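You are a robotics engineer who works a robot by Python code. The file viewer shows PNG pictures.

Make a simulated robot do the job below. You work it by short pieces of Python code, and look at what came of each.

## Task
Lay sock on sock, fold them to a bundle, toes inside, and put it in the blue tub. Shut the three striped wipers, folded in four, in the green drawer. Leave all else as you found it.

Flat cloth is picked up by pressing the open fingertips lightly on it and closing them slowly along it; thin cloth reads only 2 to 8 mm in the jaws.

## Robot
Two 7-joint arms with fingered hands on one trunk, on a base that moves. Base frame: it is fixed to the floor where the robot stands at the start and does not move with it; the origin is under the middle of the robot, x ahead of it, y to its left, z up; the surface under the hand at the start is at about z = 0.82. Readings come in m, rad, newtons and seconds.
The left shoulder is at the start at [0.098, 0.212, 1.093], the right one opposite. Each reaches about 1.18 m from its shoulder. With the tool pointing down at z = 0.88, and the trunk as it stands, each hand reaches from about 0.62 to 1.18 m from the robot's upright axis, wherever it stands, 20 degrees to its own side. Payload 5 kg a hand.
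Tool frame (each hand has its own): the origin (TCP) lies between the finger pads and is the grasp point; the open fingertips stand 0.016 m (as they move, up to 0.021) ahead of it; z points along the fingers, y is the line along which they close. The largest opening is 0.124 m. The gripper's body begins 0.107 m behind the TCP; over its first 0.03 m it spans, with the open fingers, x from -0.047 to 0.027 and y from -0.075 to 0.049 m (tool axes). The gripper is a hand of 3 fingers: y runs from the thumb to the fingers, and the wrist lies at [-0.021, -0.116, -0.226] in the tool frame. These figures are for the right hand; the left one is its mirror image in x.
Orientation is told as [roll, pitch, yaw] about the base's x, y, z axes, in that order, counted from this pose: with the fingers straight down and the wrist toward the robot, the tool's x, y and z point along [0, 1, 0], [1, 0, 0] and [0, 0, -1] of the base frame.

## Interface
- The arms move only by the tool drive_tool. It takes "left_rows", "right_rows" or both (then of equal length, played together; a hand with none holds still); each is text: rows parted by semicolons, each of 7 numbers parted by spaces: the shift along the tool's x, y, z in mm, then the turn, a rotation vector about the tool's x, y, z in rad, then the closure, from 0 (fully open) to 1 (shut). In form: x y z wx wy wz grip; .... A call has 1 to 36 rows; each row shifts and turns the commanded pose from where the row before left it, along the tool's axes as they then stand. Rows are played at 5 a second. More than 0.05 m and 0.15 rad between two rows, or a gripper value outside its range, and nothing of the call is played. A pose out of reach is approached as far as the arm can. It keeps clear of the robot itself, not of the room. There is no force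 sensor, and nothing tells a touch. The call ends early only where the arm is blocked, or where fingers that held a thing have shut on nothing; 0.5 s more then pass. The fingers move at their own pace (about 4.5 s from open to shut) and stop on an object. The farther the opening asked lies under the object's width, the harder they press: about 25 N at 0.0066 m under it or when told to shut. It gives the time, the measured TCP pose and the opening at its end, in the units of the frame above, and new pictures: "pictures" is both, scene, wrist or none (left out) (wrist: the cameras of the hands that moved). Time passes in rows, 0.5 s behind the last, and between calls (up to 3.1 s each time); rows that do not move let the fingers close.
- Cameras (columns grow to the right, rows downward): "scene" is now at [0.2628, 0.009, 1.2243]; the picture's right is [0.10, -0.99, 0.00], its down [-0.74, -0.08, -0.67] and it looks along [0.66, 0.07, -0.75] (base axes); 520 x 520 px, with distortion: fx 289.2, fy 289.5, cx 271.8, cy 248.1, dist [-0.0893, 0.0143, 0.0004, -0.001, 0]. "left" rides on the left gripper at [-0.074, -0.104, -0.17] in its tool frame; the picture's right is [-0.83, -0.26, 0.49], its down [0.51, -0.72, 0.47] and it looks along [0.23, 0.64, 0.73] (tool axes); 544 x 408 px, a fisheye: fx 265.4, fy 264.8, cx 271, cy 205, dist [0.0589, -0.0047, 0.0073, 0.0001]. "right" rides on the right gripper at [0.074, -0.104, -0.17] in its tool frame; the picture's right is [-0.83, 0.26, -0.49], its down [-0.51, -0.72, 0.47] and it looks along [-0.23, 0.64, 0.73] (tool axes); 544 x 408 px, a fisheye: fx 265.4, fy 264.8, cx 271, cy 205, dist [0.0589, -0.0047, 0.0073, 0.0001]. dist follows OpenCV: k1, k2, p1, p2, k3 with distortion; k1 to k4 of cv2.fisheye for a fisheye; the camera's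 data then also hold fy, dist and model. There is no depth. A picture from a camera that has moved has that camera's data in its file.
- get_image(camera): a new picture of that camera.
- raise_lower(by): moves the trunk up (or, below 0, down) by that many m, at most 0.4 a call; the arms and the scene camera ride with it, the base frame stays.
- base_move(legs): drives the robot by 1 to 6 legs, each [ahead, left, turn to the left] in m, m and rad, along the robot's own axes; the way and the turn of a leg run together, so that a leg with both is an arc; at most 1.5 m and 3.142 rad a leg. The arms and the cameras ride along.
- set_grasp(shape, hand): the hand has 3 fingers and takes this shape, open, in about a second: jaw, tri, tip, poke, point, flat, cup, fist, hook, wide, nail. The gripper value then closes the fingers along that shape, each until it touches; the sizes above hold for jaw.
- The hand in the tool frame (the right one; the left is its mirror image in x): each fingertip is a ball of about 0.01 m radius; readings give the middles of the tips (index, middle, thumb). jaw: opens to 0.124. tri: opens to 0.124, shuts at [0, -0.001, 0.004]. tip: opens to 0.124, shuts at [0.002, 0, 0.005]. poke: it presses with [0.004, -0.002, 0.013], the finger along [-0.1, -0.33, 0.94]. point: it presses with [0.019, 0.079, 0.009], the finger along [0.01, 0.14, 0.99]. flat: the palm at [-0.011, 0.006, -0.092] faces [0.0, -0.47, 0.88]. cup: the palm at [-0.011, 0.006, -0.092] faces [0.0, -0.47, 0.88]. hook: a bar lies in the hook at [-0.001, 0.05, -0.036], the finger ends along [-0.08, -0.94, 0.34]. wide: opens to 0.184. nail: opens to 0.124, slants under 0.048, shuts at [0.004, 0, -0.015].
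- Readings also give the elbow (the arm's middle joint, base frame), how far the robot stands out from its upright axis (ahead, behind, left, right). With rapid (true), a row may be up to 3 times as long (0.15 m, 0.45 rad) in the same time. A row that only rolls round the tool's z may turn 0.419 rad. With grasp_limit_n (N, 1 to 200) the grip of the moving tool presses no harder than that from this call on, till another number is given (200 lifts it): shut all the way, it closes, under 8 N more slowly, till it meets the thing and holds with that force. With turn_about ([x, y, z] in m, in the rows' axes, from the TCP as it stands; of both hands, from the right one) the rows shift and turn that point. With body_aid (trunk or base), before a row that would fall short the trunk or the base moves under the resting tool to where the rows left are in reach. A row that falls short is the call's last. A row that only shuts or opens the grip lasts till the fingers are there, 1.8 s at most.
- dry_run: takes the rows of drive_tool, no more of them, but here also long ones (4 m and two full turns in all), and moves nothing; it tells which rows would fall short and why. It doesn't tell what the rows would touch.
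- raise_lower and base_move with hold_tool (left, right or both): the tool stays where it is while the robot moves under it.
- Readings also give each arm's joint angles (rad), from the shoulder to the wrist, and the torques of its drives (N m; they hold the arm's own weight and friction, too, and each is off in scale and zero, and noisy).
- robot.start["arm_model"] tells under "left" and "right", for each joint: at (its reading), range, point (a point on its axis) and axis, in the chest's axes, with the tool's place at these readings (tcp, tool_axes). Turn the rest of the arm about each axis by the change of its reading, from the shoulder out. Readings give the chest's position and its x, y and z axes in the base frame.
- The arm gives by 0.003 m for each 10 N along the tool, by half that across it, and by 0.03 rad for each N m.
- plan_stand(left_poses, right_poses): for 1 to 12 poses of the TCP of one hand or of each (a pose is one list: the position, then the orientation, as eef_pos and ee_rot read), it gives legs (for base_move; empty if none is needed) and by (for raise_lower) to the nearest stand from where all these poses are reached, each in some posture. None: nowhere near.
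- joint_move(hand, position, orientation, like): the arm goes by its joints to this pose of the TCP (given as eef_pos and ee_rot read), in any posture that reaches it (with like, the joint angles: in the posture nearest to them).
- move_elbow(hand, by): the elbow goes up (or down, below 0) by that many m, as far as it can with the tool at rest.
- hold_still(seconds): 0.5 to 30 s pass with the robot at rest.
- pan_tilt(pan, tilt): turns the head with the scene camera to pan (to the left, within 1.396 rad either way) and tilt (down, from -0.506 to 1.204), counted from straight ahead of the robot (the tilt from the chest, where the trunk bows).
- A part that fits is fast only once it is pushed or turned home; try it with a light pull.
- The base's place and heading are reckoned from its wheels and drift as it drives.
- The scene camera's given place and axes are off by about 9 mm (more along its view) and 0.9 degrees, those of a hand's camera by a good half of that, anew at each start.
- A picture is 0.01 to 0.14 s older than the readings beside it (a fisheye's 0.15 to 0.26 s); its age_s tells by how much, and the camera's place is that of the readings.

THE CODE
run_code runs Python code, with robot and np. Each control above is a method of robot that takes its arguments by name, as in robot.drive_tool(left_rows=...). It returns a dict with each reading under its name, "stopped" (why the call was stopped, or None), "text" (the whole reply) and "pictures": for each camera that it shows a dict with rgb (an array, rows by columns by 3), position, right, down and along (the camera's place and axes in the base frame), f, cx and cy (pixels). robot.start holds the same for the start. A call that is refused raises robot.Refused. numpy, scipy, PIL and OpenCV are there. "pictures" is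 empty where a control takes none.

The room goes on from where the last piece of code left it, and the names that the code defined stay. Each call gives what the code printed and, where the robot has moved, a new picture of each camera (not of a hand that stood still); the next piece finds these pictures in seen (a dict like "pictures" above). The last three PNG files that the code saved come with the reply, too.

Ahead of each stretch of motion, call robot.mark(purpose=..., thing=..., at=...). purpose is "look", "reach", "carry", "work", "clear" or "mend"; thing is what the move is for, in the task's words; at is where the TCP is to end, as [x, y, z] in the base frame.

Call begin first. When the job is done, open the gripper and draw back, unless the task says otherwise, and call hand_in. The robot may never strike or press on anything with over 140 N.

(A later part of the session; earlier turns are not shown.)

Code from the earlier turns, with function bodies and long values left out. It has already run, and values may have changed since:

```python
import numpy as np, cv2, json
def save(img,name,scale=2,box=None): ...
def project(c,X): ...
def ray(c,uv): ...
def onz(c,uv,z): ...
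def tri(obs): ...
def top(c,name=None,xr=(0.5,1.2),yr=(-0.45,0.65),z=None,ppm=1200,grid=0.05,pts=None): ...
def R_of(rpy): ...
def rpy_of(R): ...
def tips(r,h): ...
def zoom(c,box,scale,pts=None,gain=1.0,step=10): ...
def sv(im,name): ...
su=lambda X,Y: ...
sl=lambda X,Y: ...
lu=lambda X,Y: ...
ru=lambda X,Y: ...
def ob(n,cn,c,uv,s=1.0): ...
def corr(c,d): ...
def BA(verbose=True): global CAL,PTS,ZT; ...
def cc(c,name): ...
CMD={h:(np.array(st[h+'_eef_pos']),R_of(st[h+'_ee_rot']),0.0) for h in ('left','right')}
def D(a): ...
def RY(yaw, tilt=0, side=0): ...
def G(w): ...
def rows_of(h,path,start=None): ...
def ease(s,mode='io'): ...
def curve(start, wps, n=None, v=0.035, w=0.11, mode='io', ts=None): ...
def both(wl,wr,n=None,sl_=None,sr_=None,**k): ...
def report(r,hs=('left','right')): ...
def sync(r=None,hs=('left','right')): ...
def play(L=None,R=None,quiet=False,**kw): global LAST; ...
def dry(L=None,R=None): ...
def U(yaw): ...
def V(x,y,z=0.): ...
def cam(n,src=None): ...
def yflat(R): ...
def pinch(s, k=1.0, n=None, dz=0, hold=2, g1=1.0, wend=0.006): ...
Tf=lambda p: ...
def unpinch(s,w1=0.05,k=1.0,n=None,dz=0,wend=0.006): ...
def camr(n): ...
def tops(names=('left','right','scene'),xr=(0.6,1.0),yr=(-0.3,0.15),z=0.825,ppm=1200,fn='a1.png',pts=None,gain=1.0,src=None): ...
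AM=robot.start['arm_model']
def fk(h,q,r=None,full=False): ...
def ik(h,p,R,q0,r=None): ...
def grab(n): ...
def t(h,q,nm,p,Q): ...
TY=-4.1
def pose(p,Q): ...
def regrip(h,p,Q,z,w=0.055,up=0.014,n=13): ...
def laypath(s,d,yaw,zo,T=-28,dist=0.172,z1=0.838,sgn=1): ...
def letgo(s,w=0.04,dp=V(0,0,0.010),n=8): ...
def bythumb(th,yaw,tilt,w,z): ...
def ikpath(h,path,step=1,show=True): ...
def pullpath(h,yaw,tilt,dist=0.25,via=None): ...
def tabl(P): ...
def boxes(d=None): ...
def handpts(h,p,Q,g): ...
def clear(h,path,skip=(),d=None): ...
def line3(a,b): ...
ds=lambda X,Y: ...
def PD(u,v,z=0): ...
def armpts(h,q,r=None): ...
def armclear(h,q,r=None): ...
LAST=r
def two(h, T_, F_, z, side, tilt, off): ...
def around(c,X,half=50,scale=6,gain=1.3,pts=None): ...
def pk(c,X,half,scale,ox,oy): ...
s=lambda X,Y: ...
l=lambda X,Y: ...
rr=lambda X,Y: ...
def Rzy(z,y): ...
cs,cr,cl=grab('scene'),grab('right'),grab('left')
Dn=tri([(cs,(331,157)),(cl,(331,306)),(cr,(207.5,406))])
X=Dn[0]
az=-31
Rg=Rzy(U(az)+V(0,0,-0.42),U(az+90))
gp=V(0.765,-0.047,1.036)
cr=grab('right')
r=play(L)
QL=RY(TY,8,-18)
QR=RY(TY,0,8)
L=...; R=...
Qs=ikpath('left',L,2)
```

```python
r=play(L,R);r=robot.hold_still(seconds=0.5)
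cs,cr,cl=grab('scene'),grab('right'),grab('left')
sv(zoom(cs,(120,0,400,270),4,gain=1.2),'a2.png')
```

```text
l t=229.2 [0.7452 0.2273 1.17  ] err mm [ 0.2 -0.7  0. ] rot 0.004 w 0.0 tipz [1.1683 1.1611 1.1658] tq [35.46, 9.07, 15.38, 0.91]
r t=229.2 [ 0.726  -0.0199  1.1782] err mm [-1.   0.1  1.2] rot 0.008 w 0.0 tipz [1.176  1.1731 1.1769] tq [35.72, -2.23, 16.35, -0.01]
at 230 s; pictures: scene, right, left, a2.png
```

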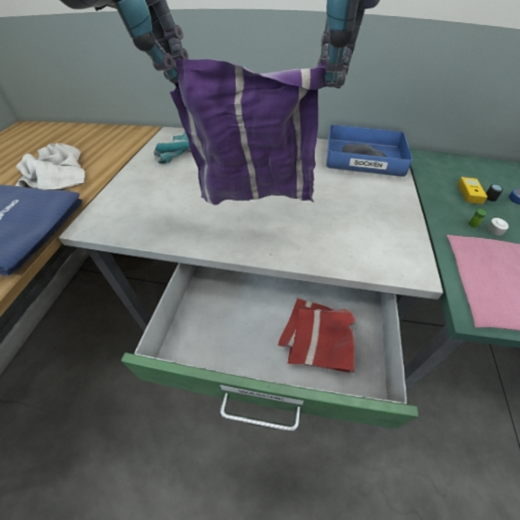

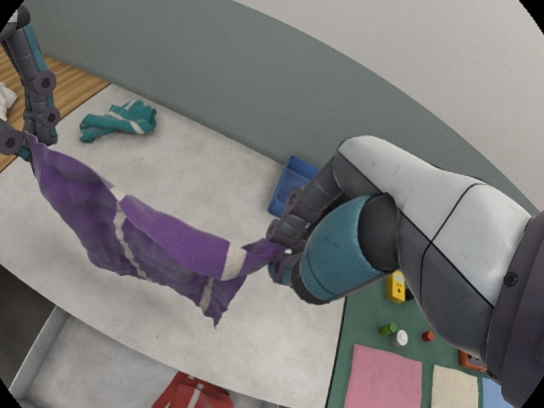

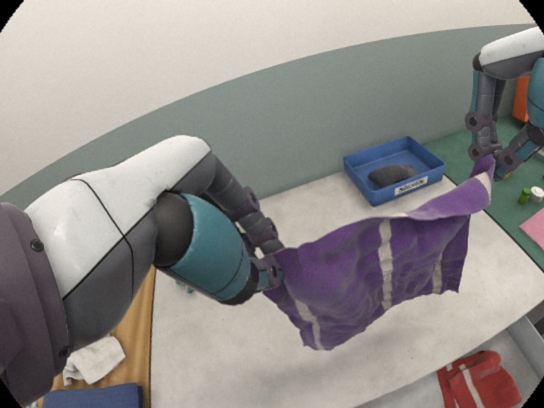

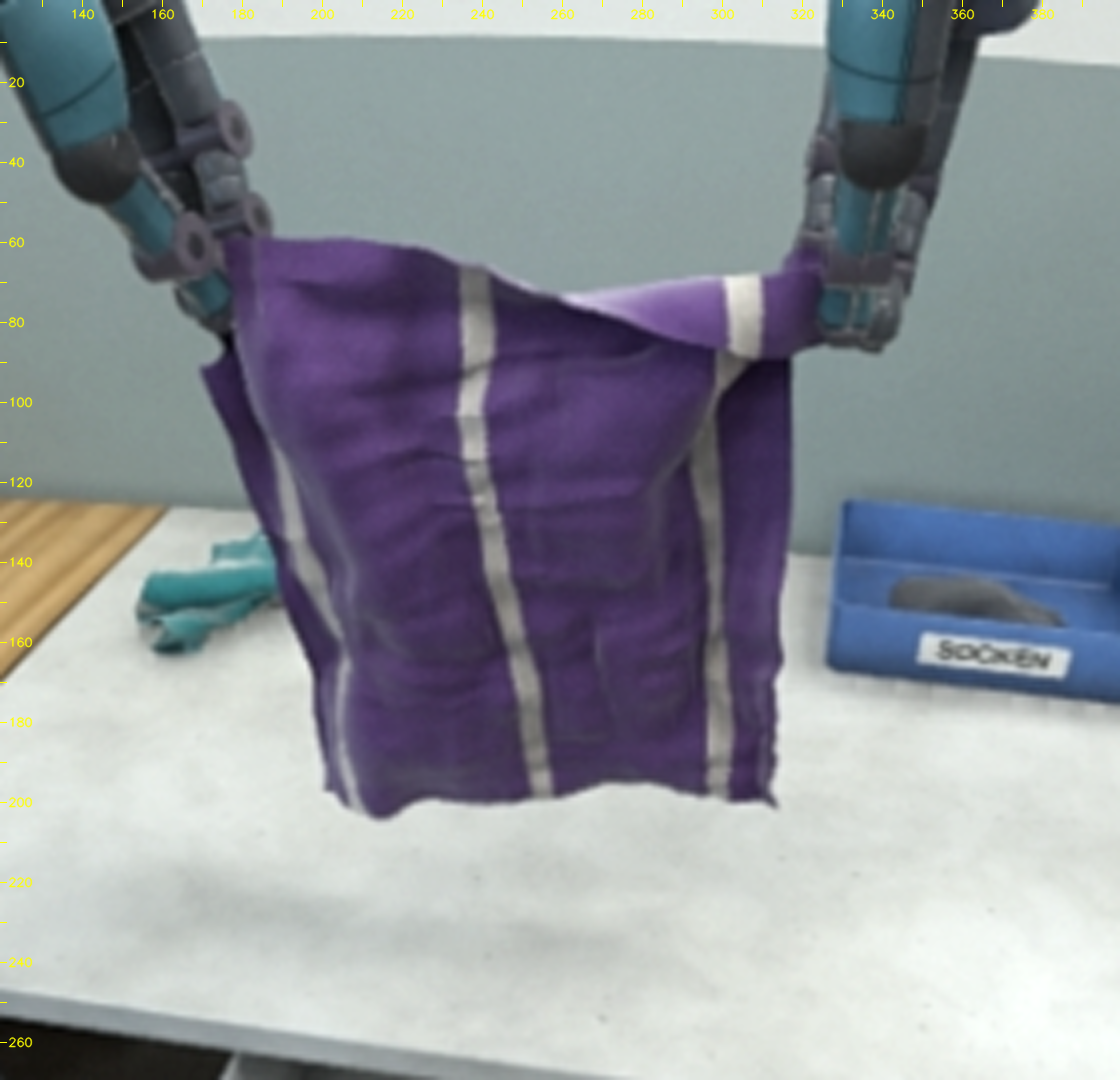

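```python
s=lambda X,Y:(cs,(120+X/4-.5,Y/4-.5))
print('BR',*tri([s(777,808),(cl,(459,292)),(cr,(215,329))]))
print('Bmid',*tri([s(543,797),(cl,(388,309)),(cr,(145,281))]))
print('TL tip',*tri([s(202,368),(cl,(262,292))]))
def pairpath(prof,cy,sep,QLf,QRf,dz=0.007):
    # prof: (u, z) of the two held corners in table coordinates
    return [(PD(u,cy+sep/2,z),QLf(k),None) for u,z,k in prof],[(PD(u,cy-sep/2,z+dz),QRf(k),None) for u,z,k in prof]
print(tabl(np.array([CMD['left'][0],CMD['right'][0]])))
prof=[(0.055,1.14,0),(0.05,1.11,0),(0.12,1.075,0),(0.21,1.005,0),(0.315,0.925,0)]
wl,wr=pairpath(prof,0.082,0.252,lambda k:QL,lambda k:QR)
L,R=both(wl,wr,v=0.022);print(len(L));dry(L,R);ikpath('left',L,3);ikpath('right',R,3)
```

```text
BR [ 0.7026 -0.0194  0.9528] [0.0004, 0.0005, 0.0006]
Bmid [0.7367 0.0989 0.933 ] [0.0087, 0.0126, 0.0081]
TL tip [0.7403 0.2403 1.1388] [0.0001, 0.0001]
[[ 0.0966  0.2054  1.17  ]
 [ 0.0963 -0.0432  1.177 ]]
19
every row is in reach
left fingertips at the last pose, as now bent (base frame): [[0.972, 0.205, 0.925], [0.969, 0.228, 0.918], [0.954, 0.214, 0.922]]
right fingertips at the last pose, as now bent (base frame): [[0.951, -0.025, 0.931], [0.949, -0.05, 0.927], [0.943, -0.038, 0.933]]
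  min [ 1.63  0.7  -0.93  1.38  1.05 -1.37  0.55] max [ 1.78  1.12 -0.75  2.12  1.26 -0.97  0.91] err 0.0
  min [ 2.06  0.48 -1.56  1.38 -2.12  1.1  -2.  ] max [ 2.36  0.68 -1.4   2.07 -1.88  1.55 -1.65] err 0.0
at 234 s; pictures: scene
```

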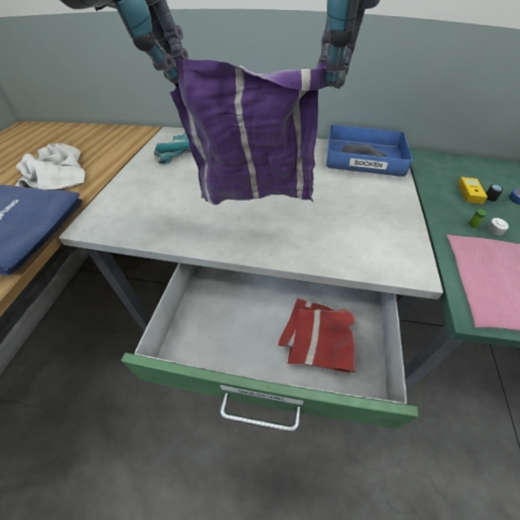

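```python
prof=[(0.055,1.10,0),(0.055,1.065,0),(0.125,1.03,0),(0.21,0.968,0),(0.305,0.90,0)]
wl,wr=pairpath(prof,0.082,0.247,lambda k:QL,lambda k:QR)
L,R=both(wl,wr,v=0.022);dry(L,R)
robot.mark(purpose='work',thing='purple striped wiper: lay it flat',at=[float(x) for x in L[-1][0]])
r=play(L,R,pictures='both')
sv(zoom(camr('scene'),(170,100,370,260),6,gain=1.2),'a2.png')
tops(('left','right','scene'),xr=(0.64,1.02),yr=(-0.10,0.28),ppm=1400,z=0.823,src=r['pictures'])
```

```text
every row is in reach
left fingertips at the last pose, as now bent (base frame): [[0.962, 0.203, 0.9], [0.959, 0.226, 0.893], [0.944, 0.212, 0.897]]
right fingertips at the last pose, as now bent (base frame): [[0.938, -0.019, 0.906], [0.94, -0.047, 0.901], [0.934, -0.035, 0.908]]
l t=239.9 [0.9532 0.2118 0.9006] err mm [ 0.3 -1.4  0.6] rot 0.004 w 0.0 tipz [0.8989 0.8917 0.8964] tq [46.35, 12.0, 16.42, 5.85]
r t=239.9 [ 0.9338 -0.0317  0.9083] err mm [-1.5  1.5  1.3] rot 0.006 w 0.0 tipz [0.9059 0.9005 0.9082] tq [44.99, 0.9, 17.23, 4.28]
at 240 s; pictures: scene, right, left, a2.png, a1.png
```

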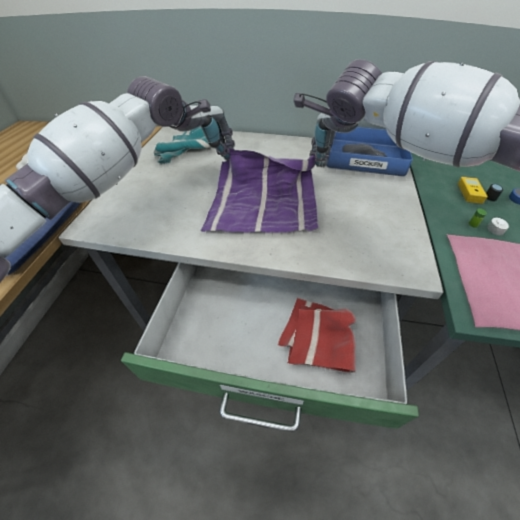

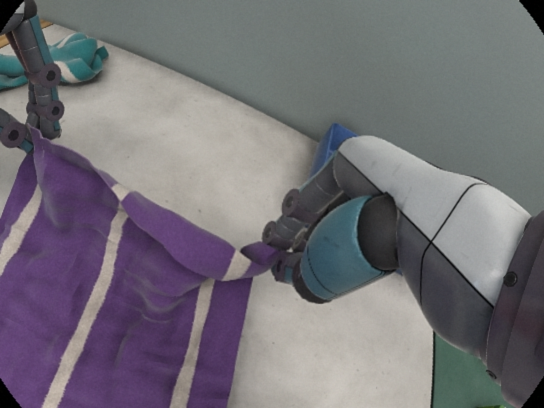

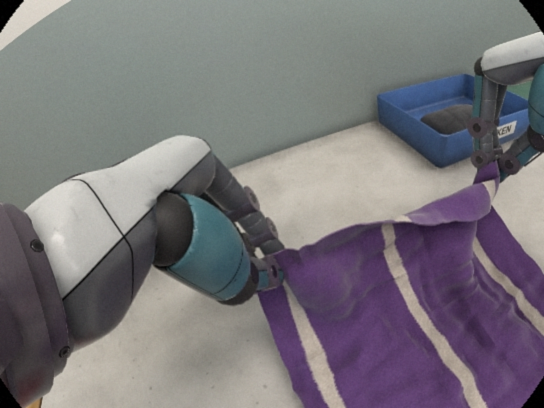

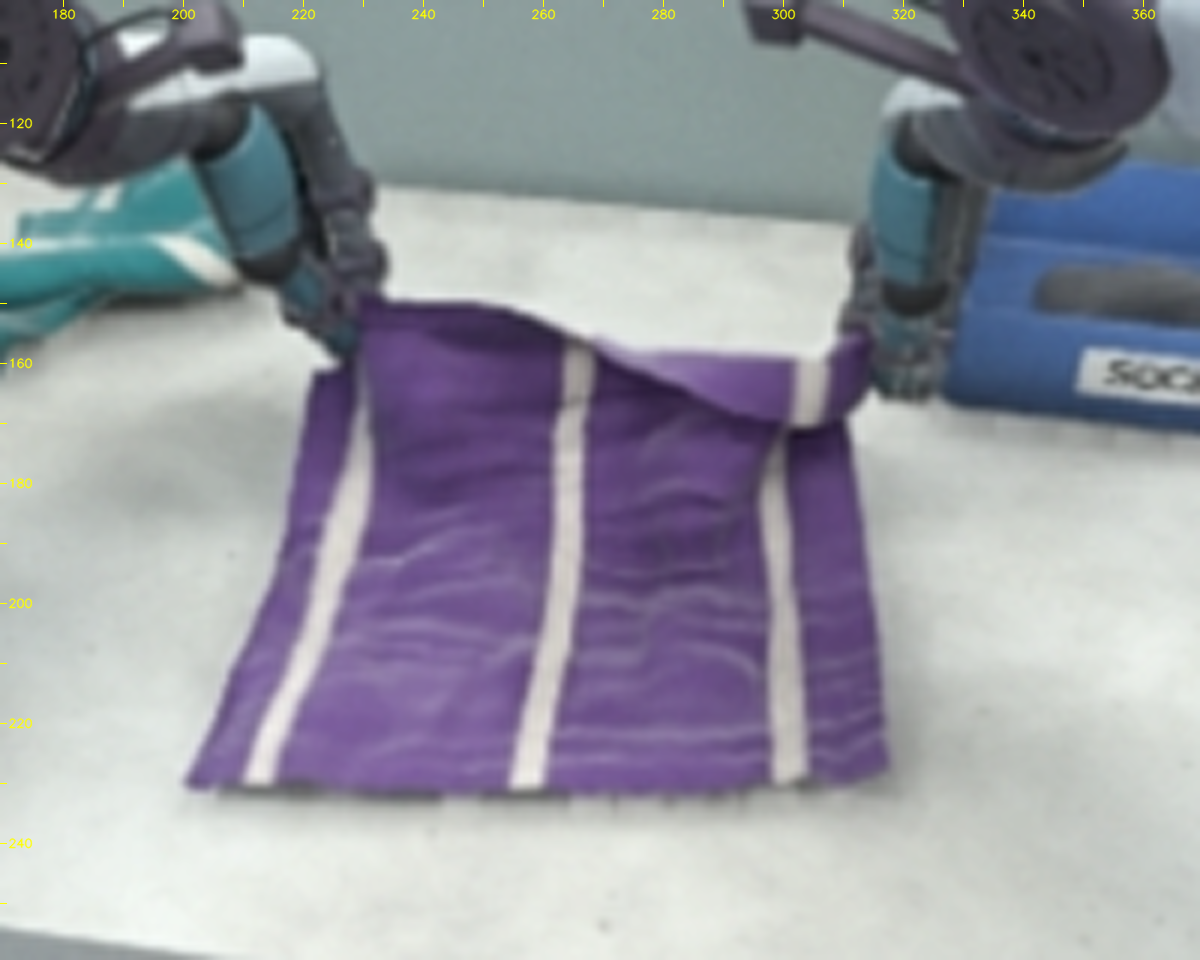

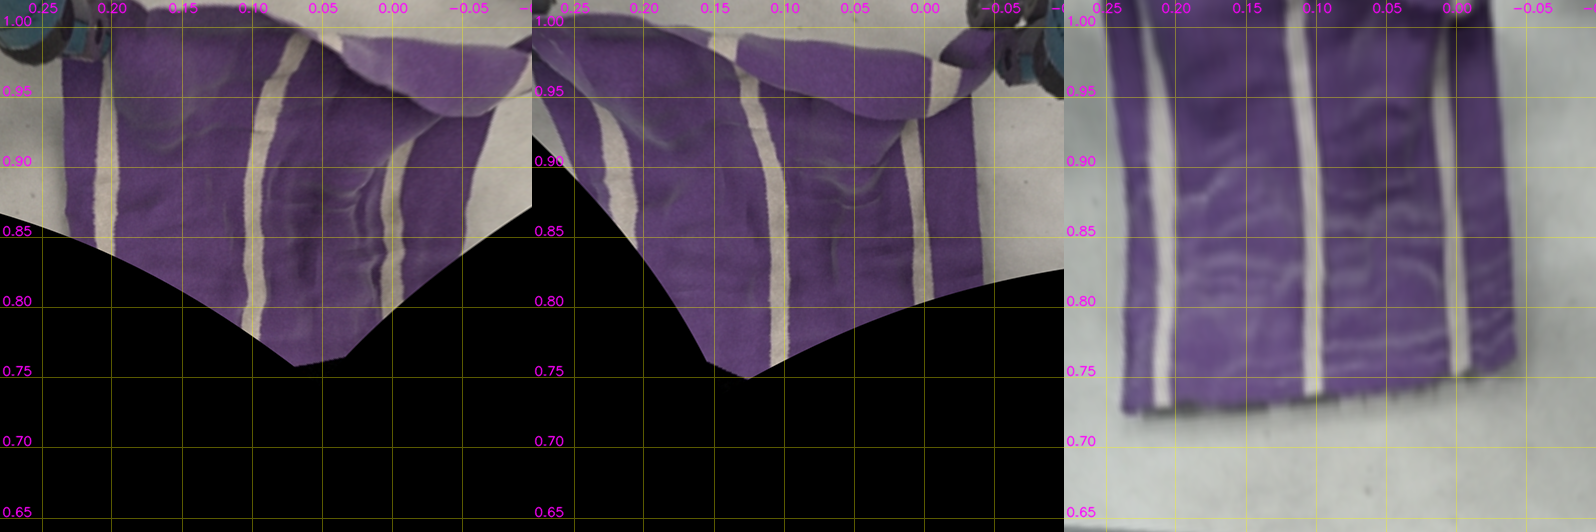

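```python
cs=grab('scene');cl=grab('left');cr=grab('right')
sv(cv2.resize(cs['rgb'],None,fx=2,fy=2,interpolation=cv2.INTER_CUBIC),'a1.png')
sv(cv2.resize(np.hstack([cl['rgb'],cr['rgb']]),None,fx=1.6,fy=1.6,interpolation=cv2.INTER_CUBIC),'a2.png')
top(cs,'a3.png',xr=(0.6,1.25),yr=(-0.15,0.6),z=0.822,ppm=1400)
```

```text
at 240 s; pictures: a1.png, a2.png, a3.png
```

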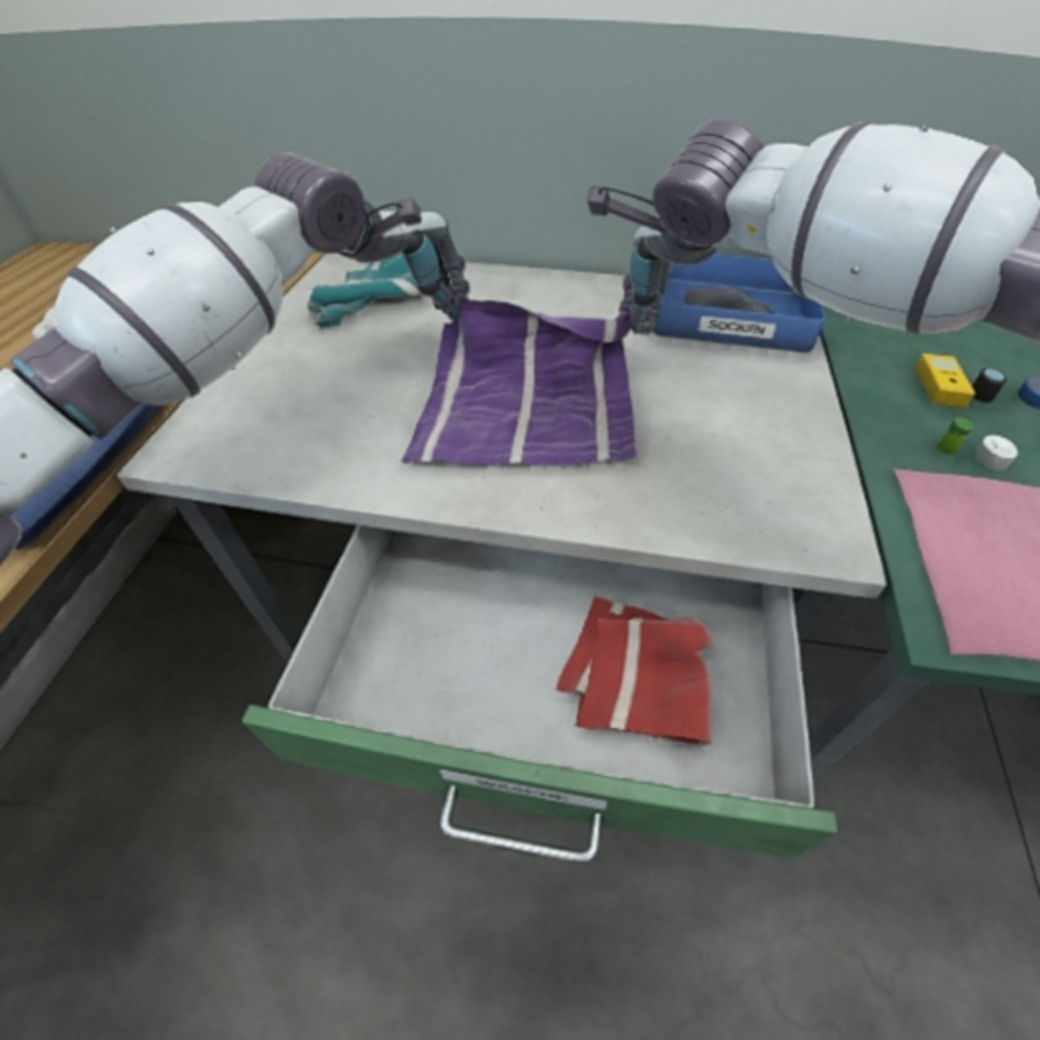

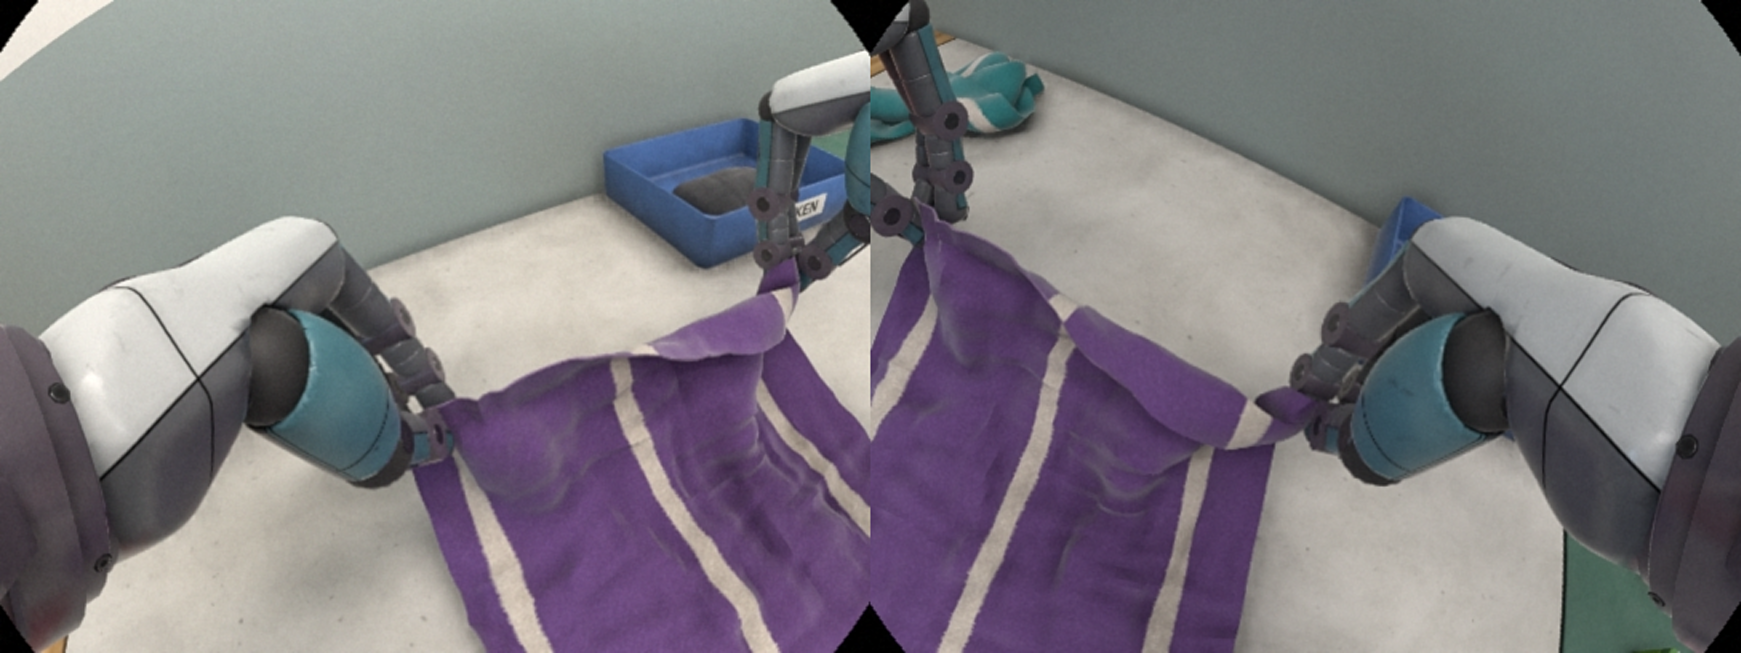

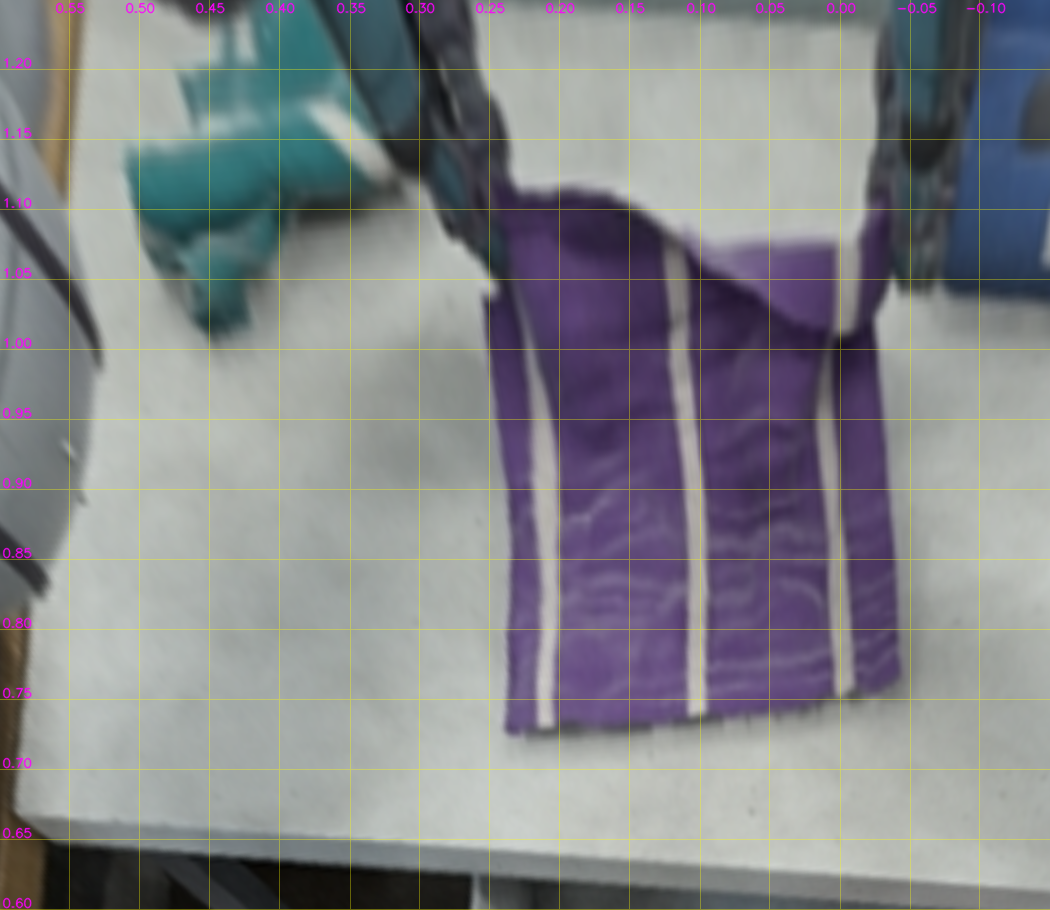

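```python
pl=CMD['left'][0];pr=CMD['right'][0]
sv(np.hstack([around(cr,pr+V(0,0.02,-0.01),70,6,1.5),around(cl,pr+V(0,0.02,-0.01),70,6,1.5)]),'a1.png')
sv(np.hstack([around(cl,pl+V(0,-0.01,-0.01),70,6,1.5),around(cr,pl+V(0,0,-0.01),70,6,1.5)]),'a2.png')
sv(np.hstack([around(cs,pl,35,12,1.5),around(cs,pr,35,12,1.5)]),'a3.png')
print(LAST['left_joint angles'],LAST['right_joint angles']);print(AM['left']['range'],AM['right']['range'])
print(tips(LAST,'left'),tips(LAST,'right'))
```

```text
[1.595, 0.712, -0.922, 1.414, 1.026, -0.944, 0.565] [2.044, 0.492, -1.58, 1.412, -2.147, 1.089, -1.962]
[[-1.15192, 2.96706], [-0.40143, 2.56563], [-2.56563, 2.56563], [0.03491, 2.51327], [-2.86234, 2.86234], [-2.00713, 2.00713], [-3.00197, 3.00197]] [[-1.15192, 2.96706], [-0.40143, 2.56563], [-2.56563, 2.56563], [0.03491, 2.51327], [-2.86234, 2.86234], [-2.00713, 2.00713], [-3.00197, 3.00197]]
[[0.9624 0.2013 0.8989]
 [0.9585 0.2253 0.8917]
 [0.9437 0.2118 0.8964]] [[ 0.9373 -0.0194  0.9059]
 [ 0.94   -0.0471  0.9005]
 [ 0.933  -0.0351  0.9082]]
at 240 s; pictures: a1.png, a2.png, a3.png
```

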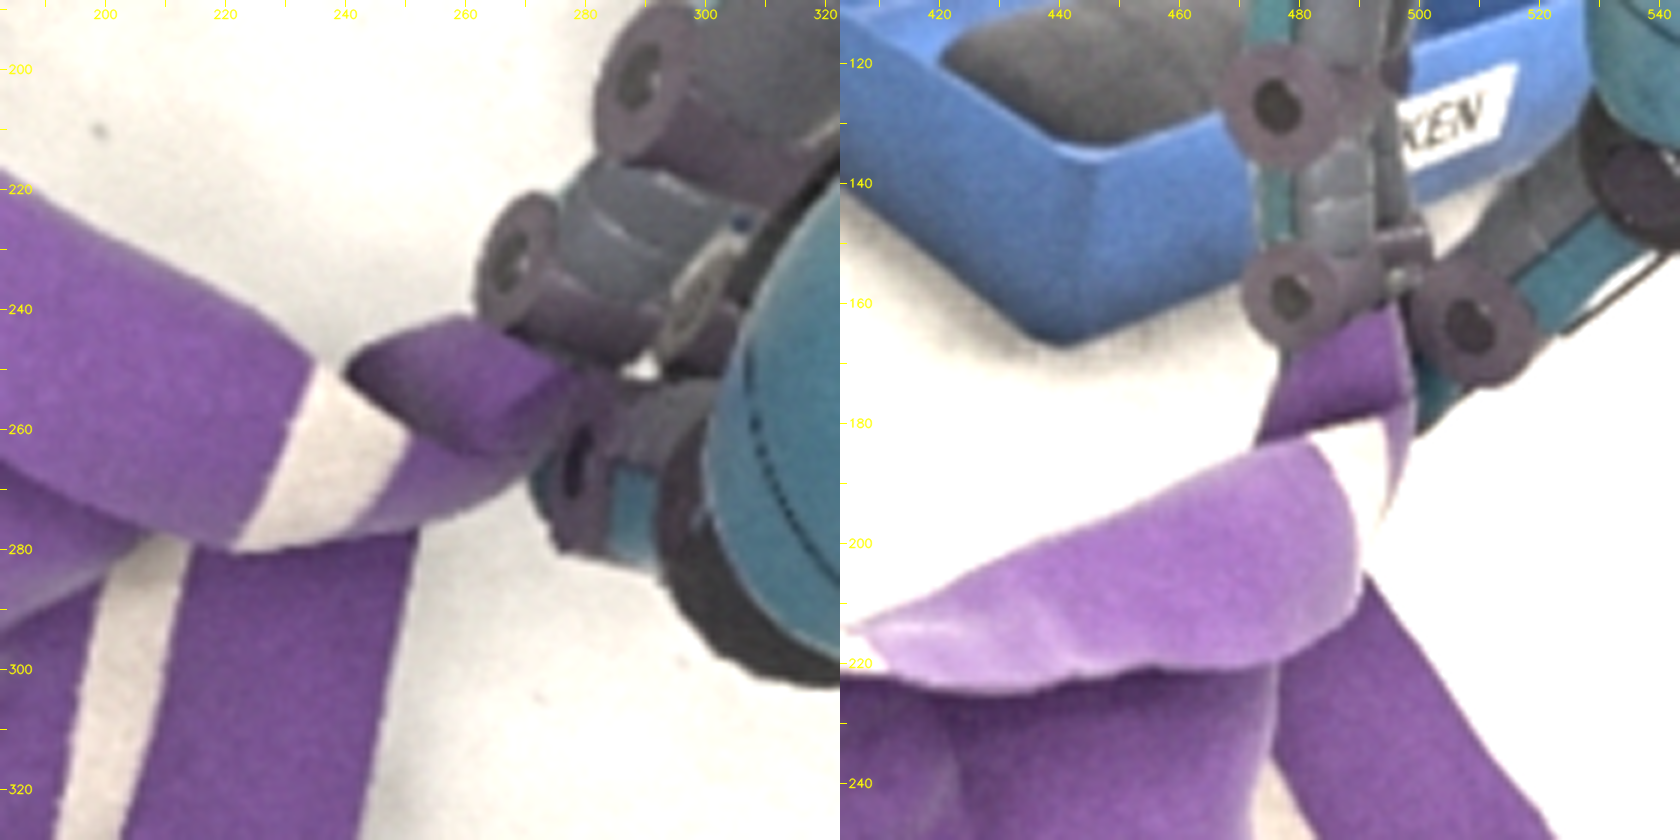

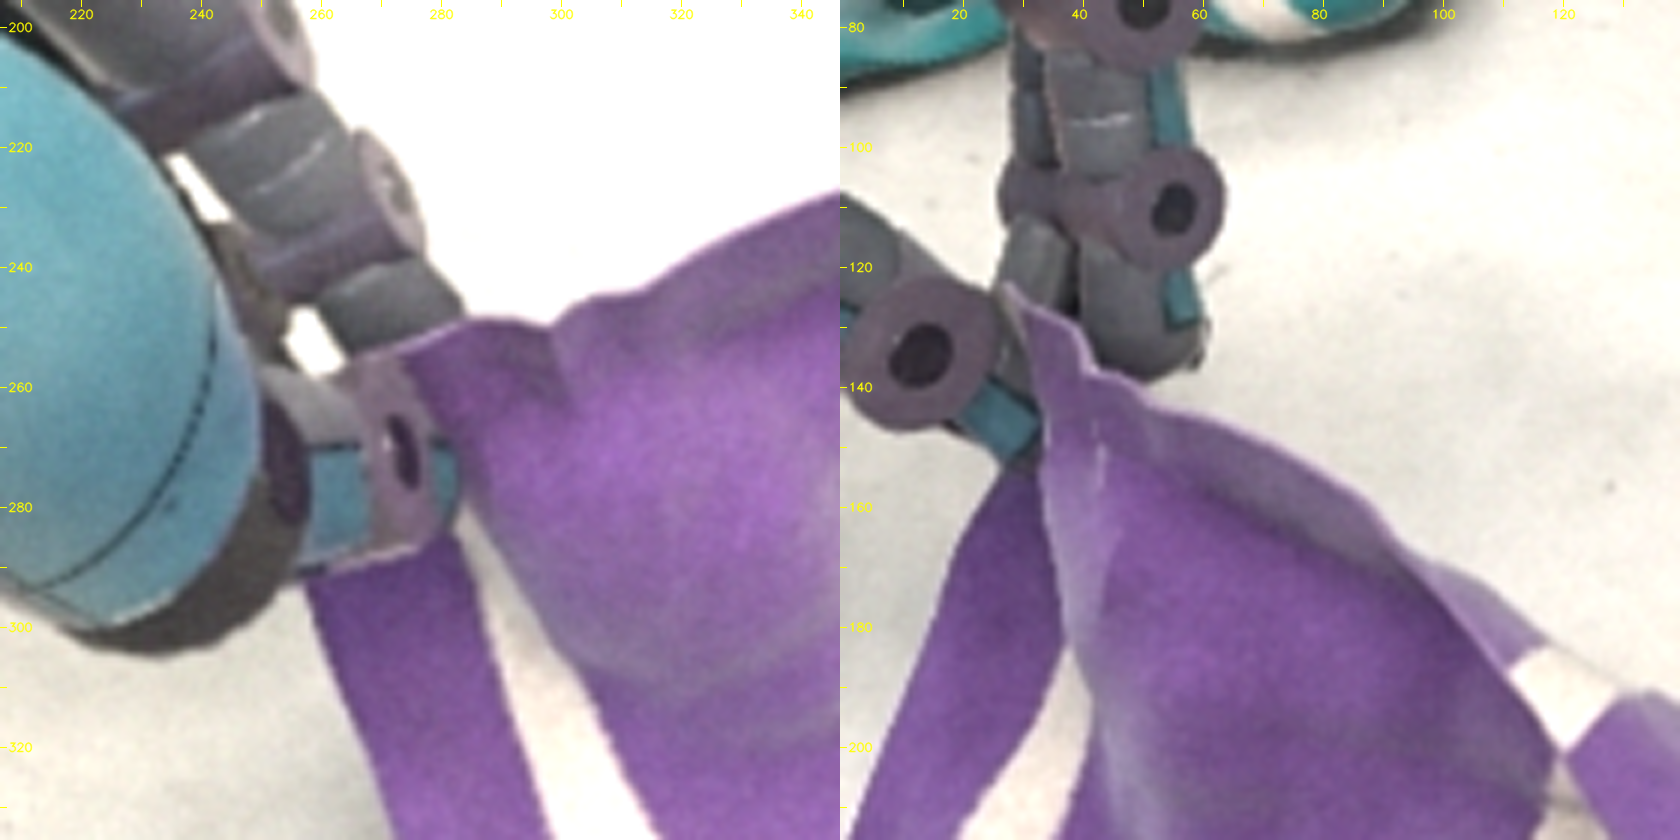

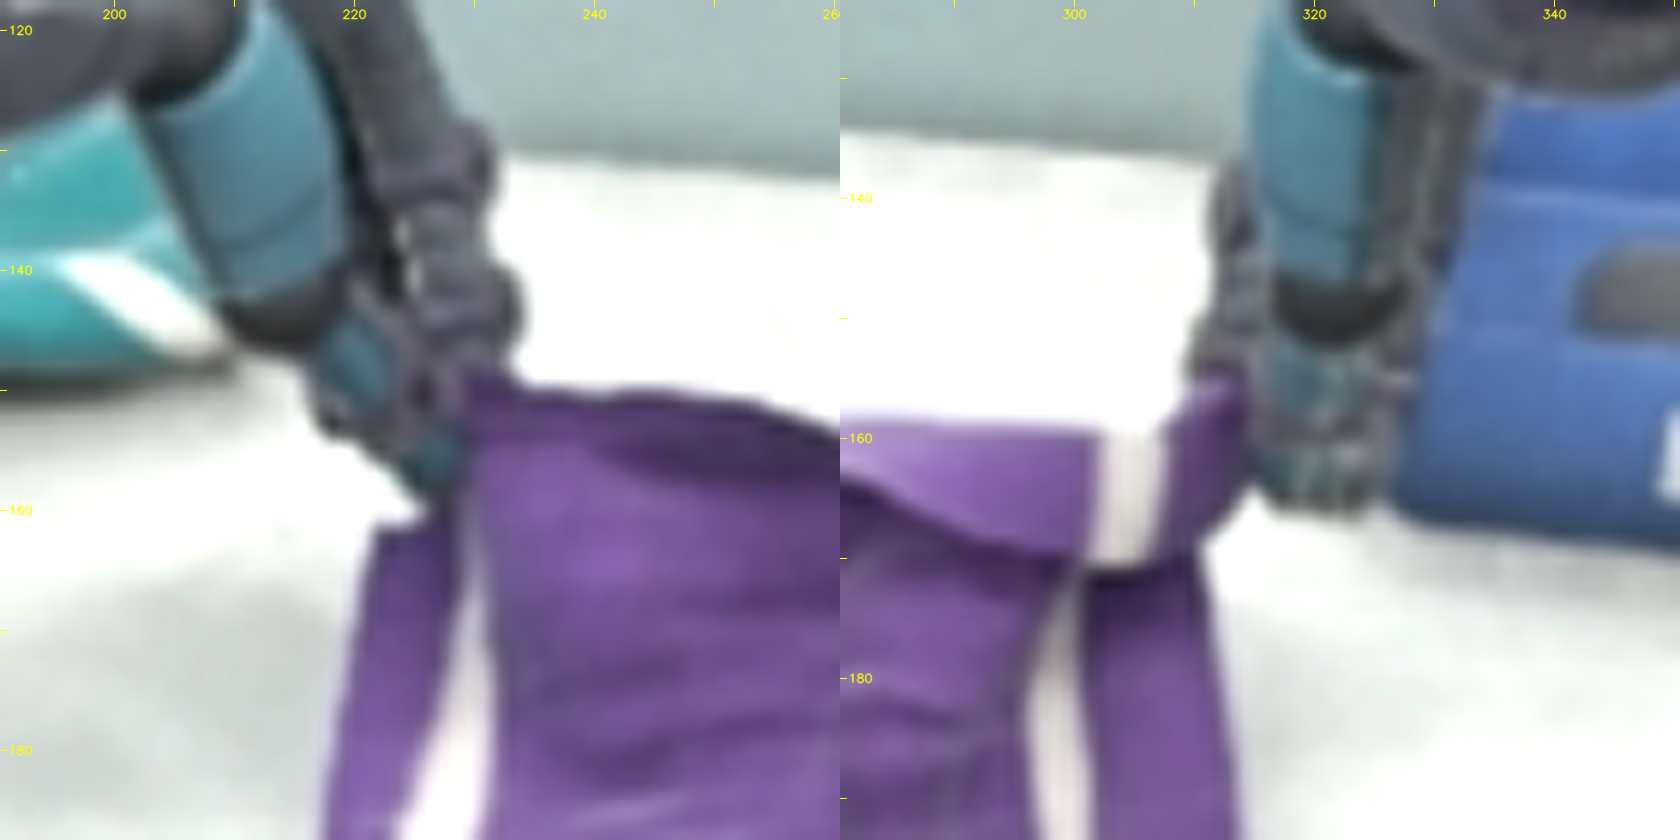

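```python
def arcw(cx,y0,y1,r0,r1,angs,Qf,z0=0.824):
    out=[]
    for i,a in enumerate(angs):
        k=(i+1)/len(angs);r_=r0+(r1-r0)*k
        out.append((V(cx+r_*np.cos(D(a)),y0+(y1-y0)*k,z0+r_*np.sin(D(a))),Qf(k),None))
    return out
wl=arcw(0.861,0.213,0.210,0.118,0.119,[65,92,118,143,165],lambda k:RY(-4.1+4*k,8+20*k,-18+6*k))
wr=arcw(0.897,-0.033,-0.037,0.112,0.128,[84,104,124,144,163],lambda k:RY(-4.1+4*k,-18*k,8))
L_,R_=both(wl,wr,n=14)
for a,b in zip(L_,R_): print(a[0].round(3),b[0].round(3),round(np.linalg.norm(a[0]-b[0]),3))
QL_=ikpath('left',L_);QR_=ikpath('right',R_)
print(clear('left',L_),clear('right',R_));print(armclear('left',QL_[-1]),armclear('right',QR_[-1]))
dry(L_,R_);
```

```text
[0.945 0.213 0.908] [ 0.931 -0.033  0.917] 0.247
[0.934 0.213 0.918] [ 0.924 -0.033  0.928] 0.247
[0.92  0.213 0.927] [ 0.915 -0.034  0.937] 0.246
[0.903 0.212 0.934] [ 0.902 -0.034  0.939] 0.246
[0.882 0.212 0.939] [ 0.884 -0.034  0.939] 0.246
[0.859 0.212 0.942] [ 0.865 -0.035  0.939] 0.247
[0.836 0.212 0.939] [ 0.847 -0.035  0.934] 0.247
[0.813 0.211 0.932] [ 0.829 -0.035  0.925] 0.247
[0.793 0.211 0.922] [ 0.814 -0.036  0.915] 0.248
[0.776 0.211 0.907] [ 0.801 -0.036  0.903] 0.248
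[0.764 0.211 0.893] [ 0.791 -0.036  0.891] 0.248
[0.756 0.21  0.878] [ 0.784 -0.037  0.88 ] 0.249
[0.75  0.21  0.866] [ 0.778 -0.037  0.87 ] 0.249
[0.746 0.21  0.855] [ 0.775 -0.037  0.861] 0.249
  min [ 1.08  0.73 -0.92  1.45  0.18 -0.96  0.59] max [ 1.59  1.02 -0.8   2.15  1.01 -0.88  1.22] err 0.0
  min [ 2.01  0.5  -1.58  1.41 -2.12  1.11 -1.99] max [ 2.09  0.62 -1.55  1.69 -1.92  1.26 -1.94] err 0.0
{'front': (0.176, 13, 10), 'handle': (0.283, 13, 11), 'table': (0.018, 13, 2), 'sideL': (0.102, 13, 7), 'sideR': (0.4, 13, 11)} {'front': (0.355, 13, 6), 'handle': (0.395, 13, 2), 'table': (0.023, 13, 1), 'sideL': (0.323, 13, 0), 'sideR': (0.229, 13, 1)}
{'front': (0.208, 6), 'handle': (0.344, 8), 'table': (0.2, 8), 'sideL': (0.215, 7), 'sideR': (0.526, 8)} {'front': (0.402, 9), 'handle': (0.511, 6), 'table': (0.288, 8), 'sideL': (0.494, 8), 'sideR': (0.345, 5)}
every row is in reach
left fingertips at the last pose, as now bent (base frame): [[0.756, 0.201, 0.857], [0.753, 0.225, 0.85], [0.739, 0.209, 0.848]]
right fingertips at the last pose, as now bent (base frame): [[0.776, -0.023, 0.86], [0.778, -0.051, 0.854], [0.774, -0.038, 0.862]]
at 240 s; pictures: scene
```

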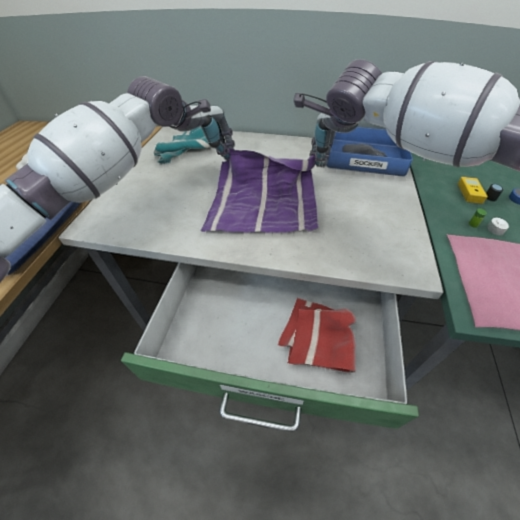

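```python
robot.mark(purpose='work',thing='purple striped wiper: first fold',at=[0.746,0.21,0.855])
play(L_,R_);
```

```text
l t=243.3 [0.7466 0.2099 0.8557] err mm [ 0.5 -0.1  0.9] rot 0.007 w 0.0 tipz [0.8566 0.8502 0.8484] tq [29.0, 24.05, 15.53, 6.56]
r t=243.3 [ 0.7734 -0.0359  0.8629] err mm [-1.2  1.1  1.5] rot 0.001 w 0.0 tipz [0.8598 0.854  0.8622] tq [41.2, -0.27, 18.06, 4.94]
at 243 s; pictures: scene, right, left
```

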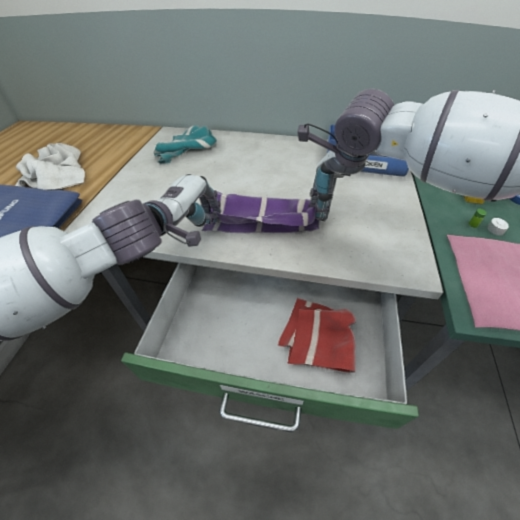

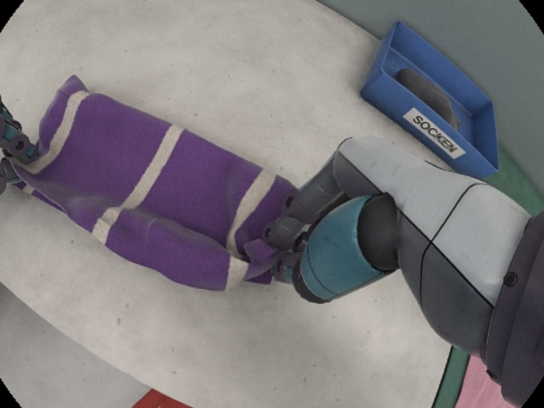

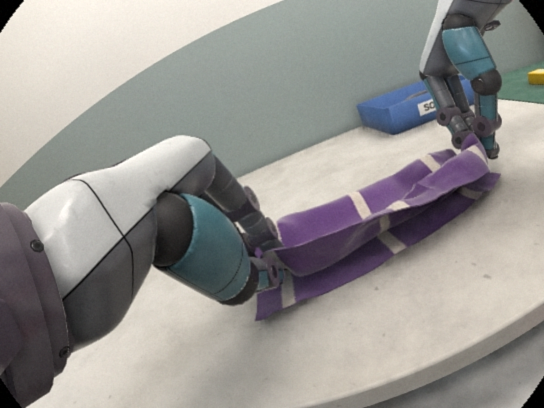

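```python
cs,cl,cr=cam('scene'),cam('left'),cam('right')
sv(np.hstack([zoom(cr,(0,50,330,320),3,gain=1.4)]),'a1.png')
sv(np.hstack([zoom(cl,(220,110,520,340),3.4 and 3,gain=1.4)]),'a2.png')
sv(zoom(cs,(180,170,350,250),7,gain=1.2),'a3.png')
```

```text
at 243 s; pictures: a1.png, a2.png, a3.png
```

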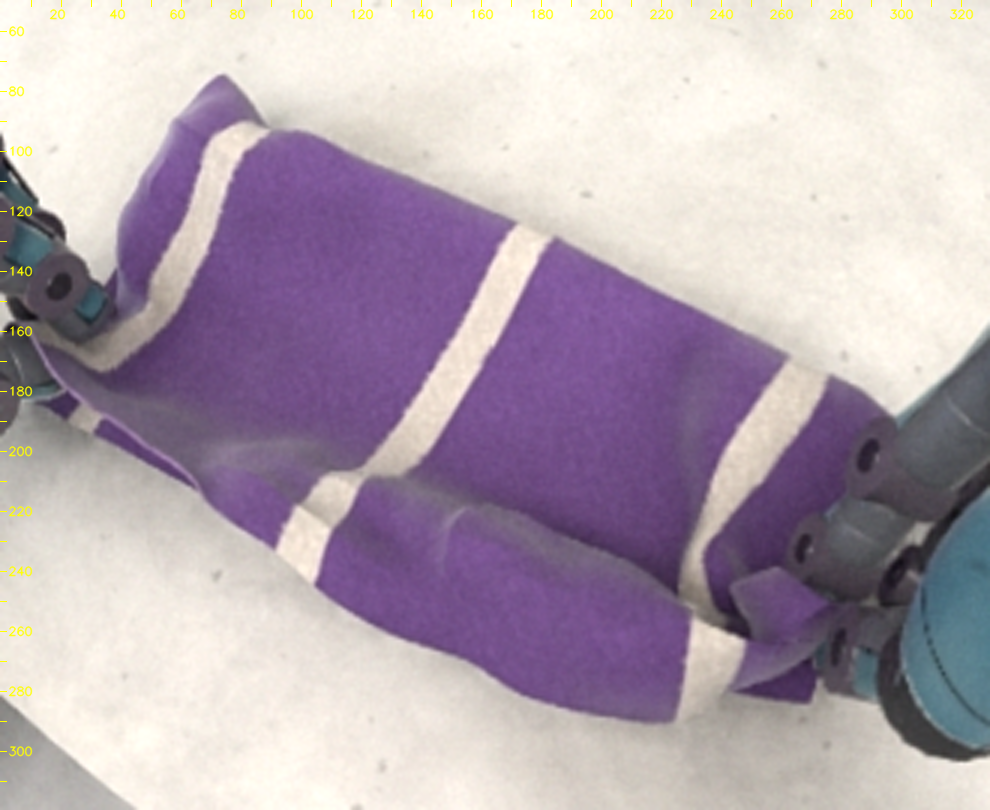

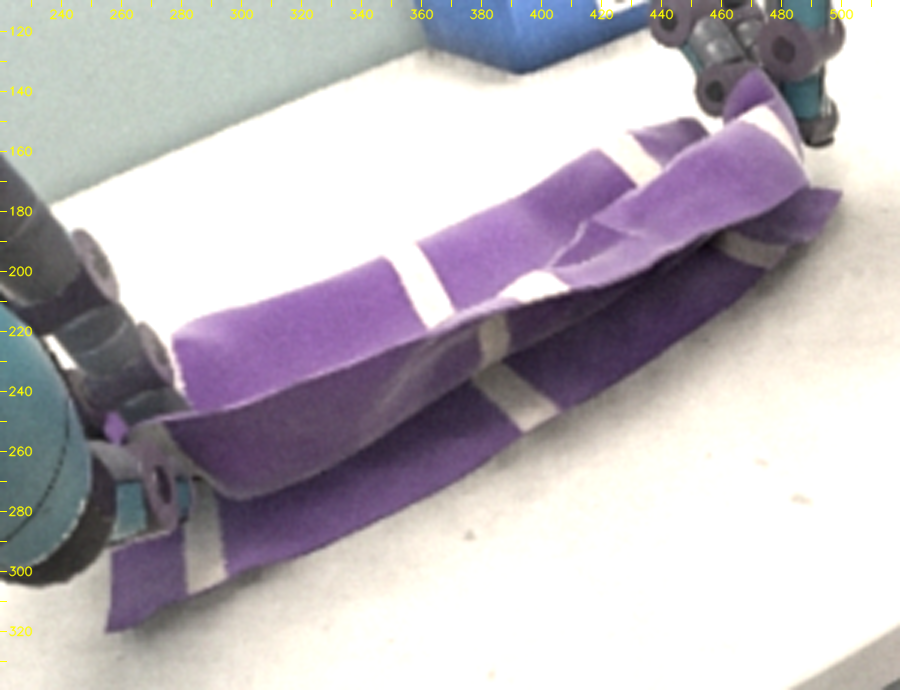

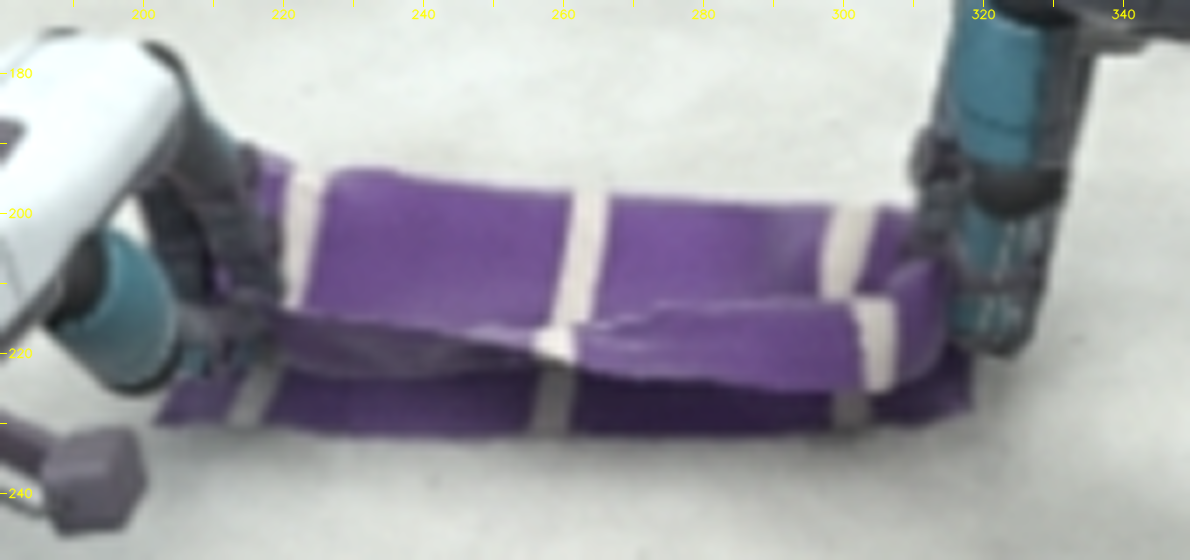

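```python
print('crease mid',tri([(cr,(177,127)),(cl,(353,193)),(cs,(263.7,196.5))]))
print('crease right stripe',tri([(cr,(269,172)),(cl,(424,156)),(cs,(301.5,198.5))]))
print('crease left stripe',tri([(cr,(84,91)),(cs,(223.5,194.5))]))
print('top edge mid',tri([(cr,(98,239)),(cl,(398,209)),(cs,(259,220))]))
print('top edge right stripe',tri([(cr,(233,285)),(cl,(487,166)),(cs,(305,225.5))]))
print('top edge left stripe',tri([(cr,(14,160)),(cl,(268,250))]))
print('bottom mid',tri([(cl,(399,250)),(cs,(258,231.5))]),onz(cl,[(399,250)],0.821))
print('bottom right stripe',tri([(cl,(477,196)),(cs,(301,231))]))
print('bottom left stripe',tri([(cl,(288,305)),(cs,(214,230.5)),(cr,(27,192))]))
print('bottom left corner',tri([(cl,(255,320)),(cs,(201.5,230))]))
print('bottom right corner',tri([(cl,(499,173)),(cs,(318.5,228)),(cr,(270,283))]))
```

```text
crease mid (array([0.8564, 0.0993, 0.8325]), [0.003, 0.0051, 0.0024])
crease right stripe (array([ 0.8503, -0.002 ,  0.8411]), [0.0043, 0.0063, 0.0023])
crease left stripe (array([0.8414, 0.2048, 0.847 ]), [0.0017, 0.0017])
top edge mid (array([0.7309, 0.0971, 0.8634]), [0.0013, 0.0021, 0.0028])
top edge right stripe (array([ 0.7447, -0.0111,  0.8488]), [0.0005, 0.0014, 0.0016])
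top edge left stripe (array([0.7466, 0.2033, 0.8666]), [0.0011, 0.0011])
bottom mid (array([0.7429, 0.1003, 0.8154]), [0.0012, 0.0012]) [[0.7348 0.103  0.821 ]]
bottom right stripe (array([ 0.7546, -0.0035,  0.8178]), [0.0003, 0.0003])
bottom left stripe (array([0.7298, 0.2066, 0.8215]), [0.0017, 0.0011, 0.0015])
bottom left corner (array([0.7996, 0.2671, 0.7501]), [0.0015, 0.0015])
bottom right corner (array([ 0.7616, -0.0451,  0.8248]), [0.0008, 0.0007, 0.0003])
at 243 s; pictures: none, as the robot has not moved
```

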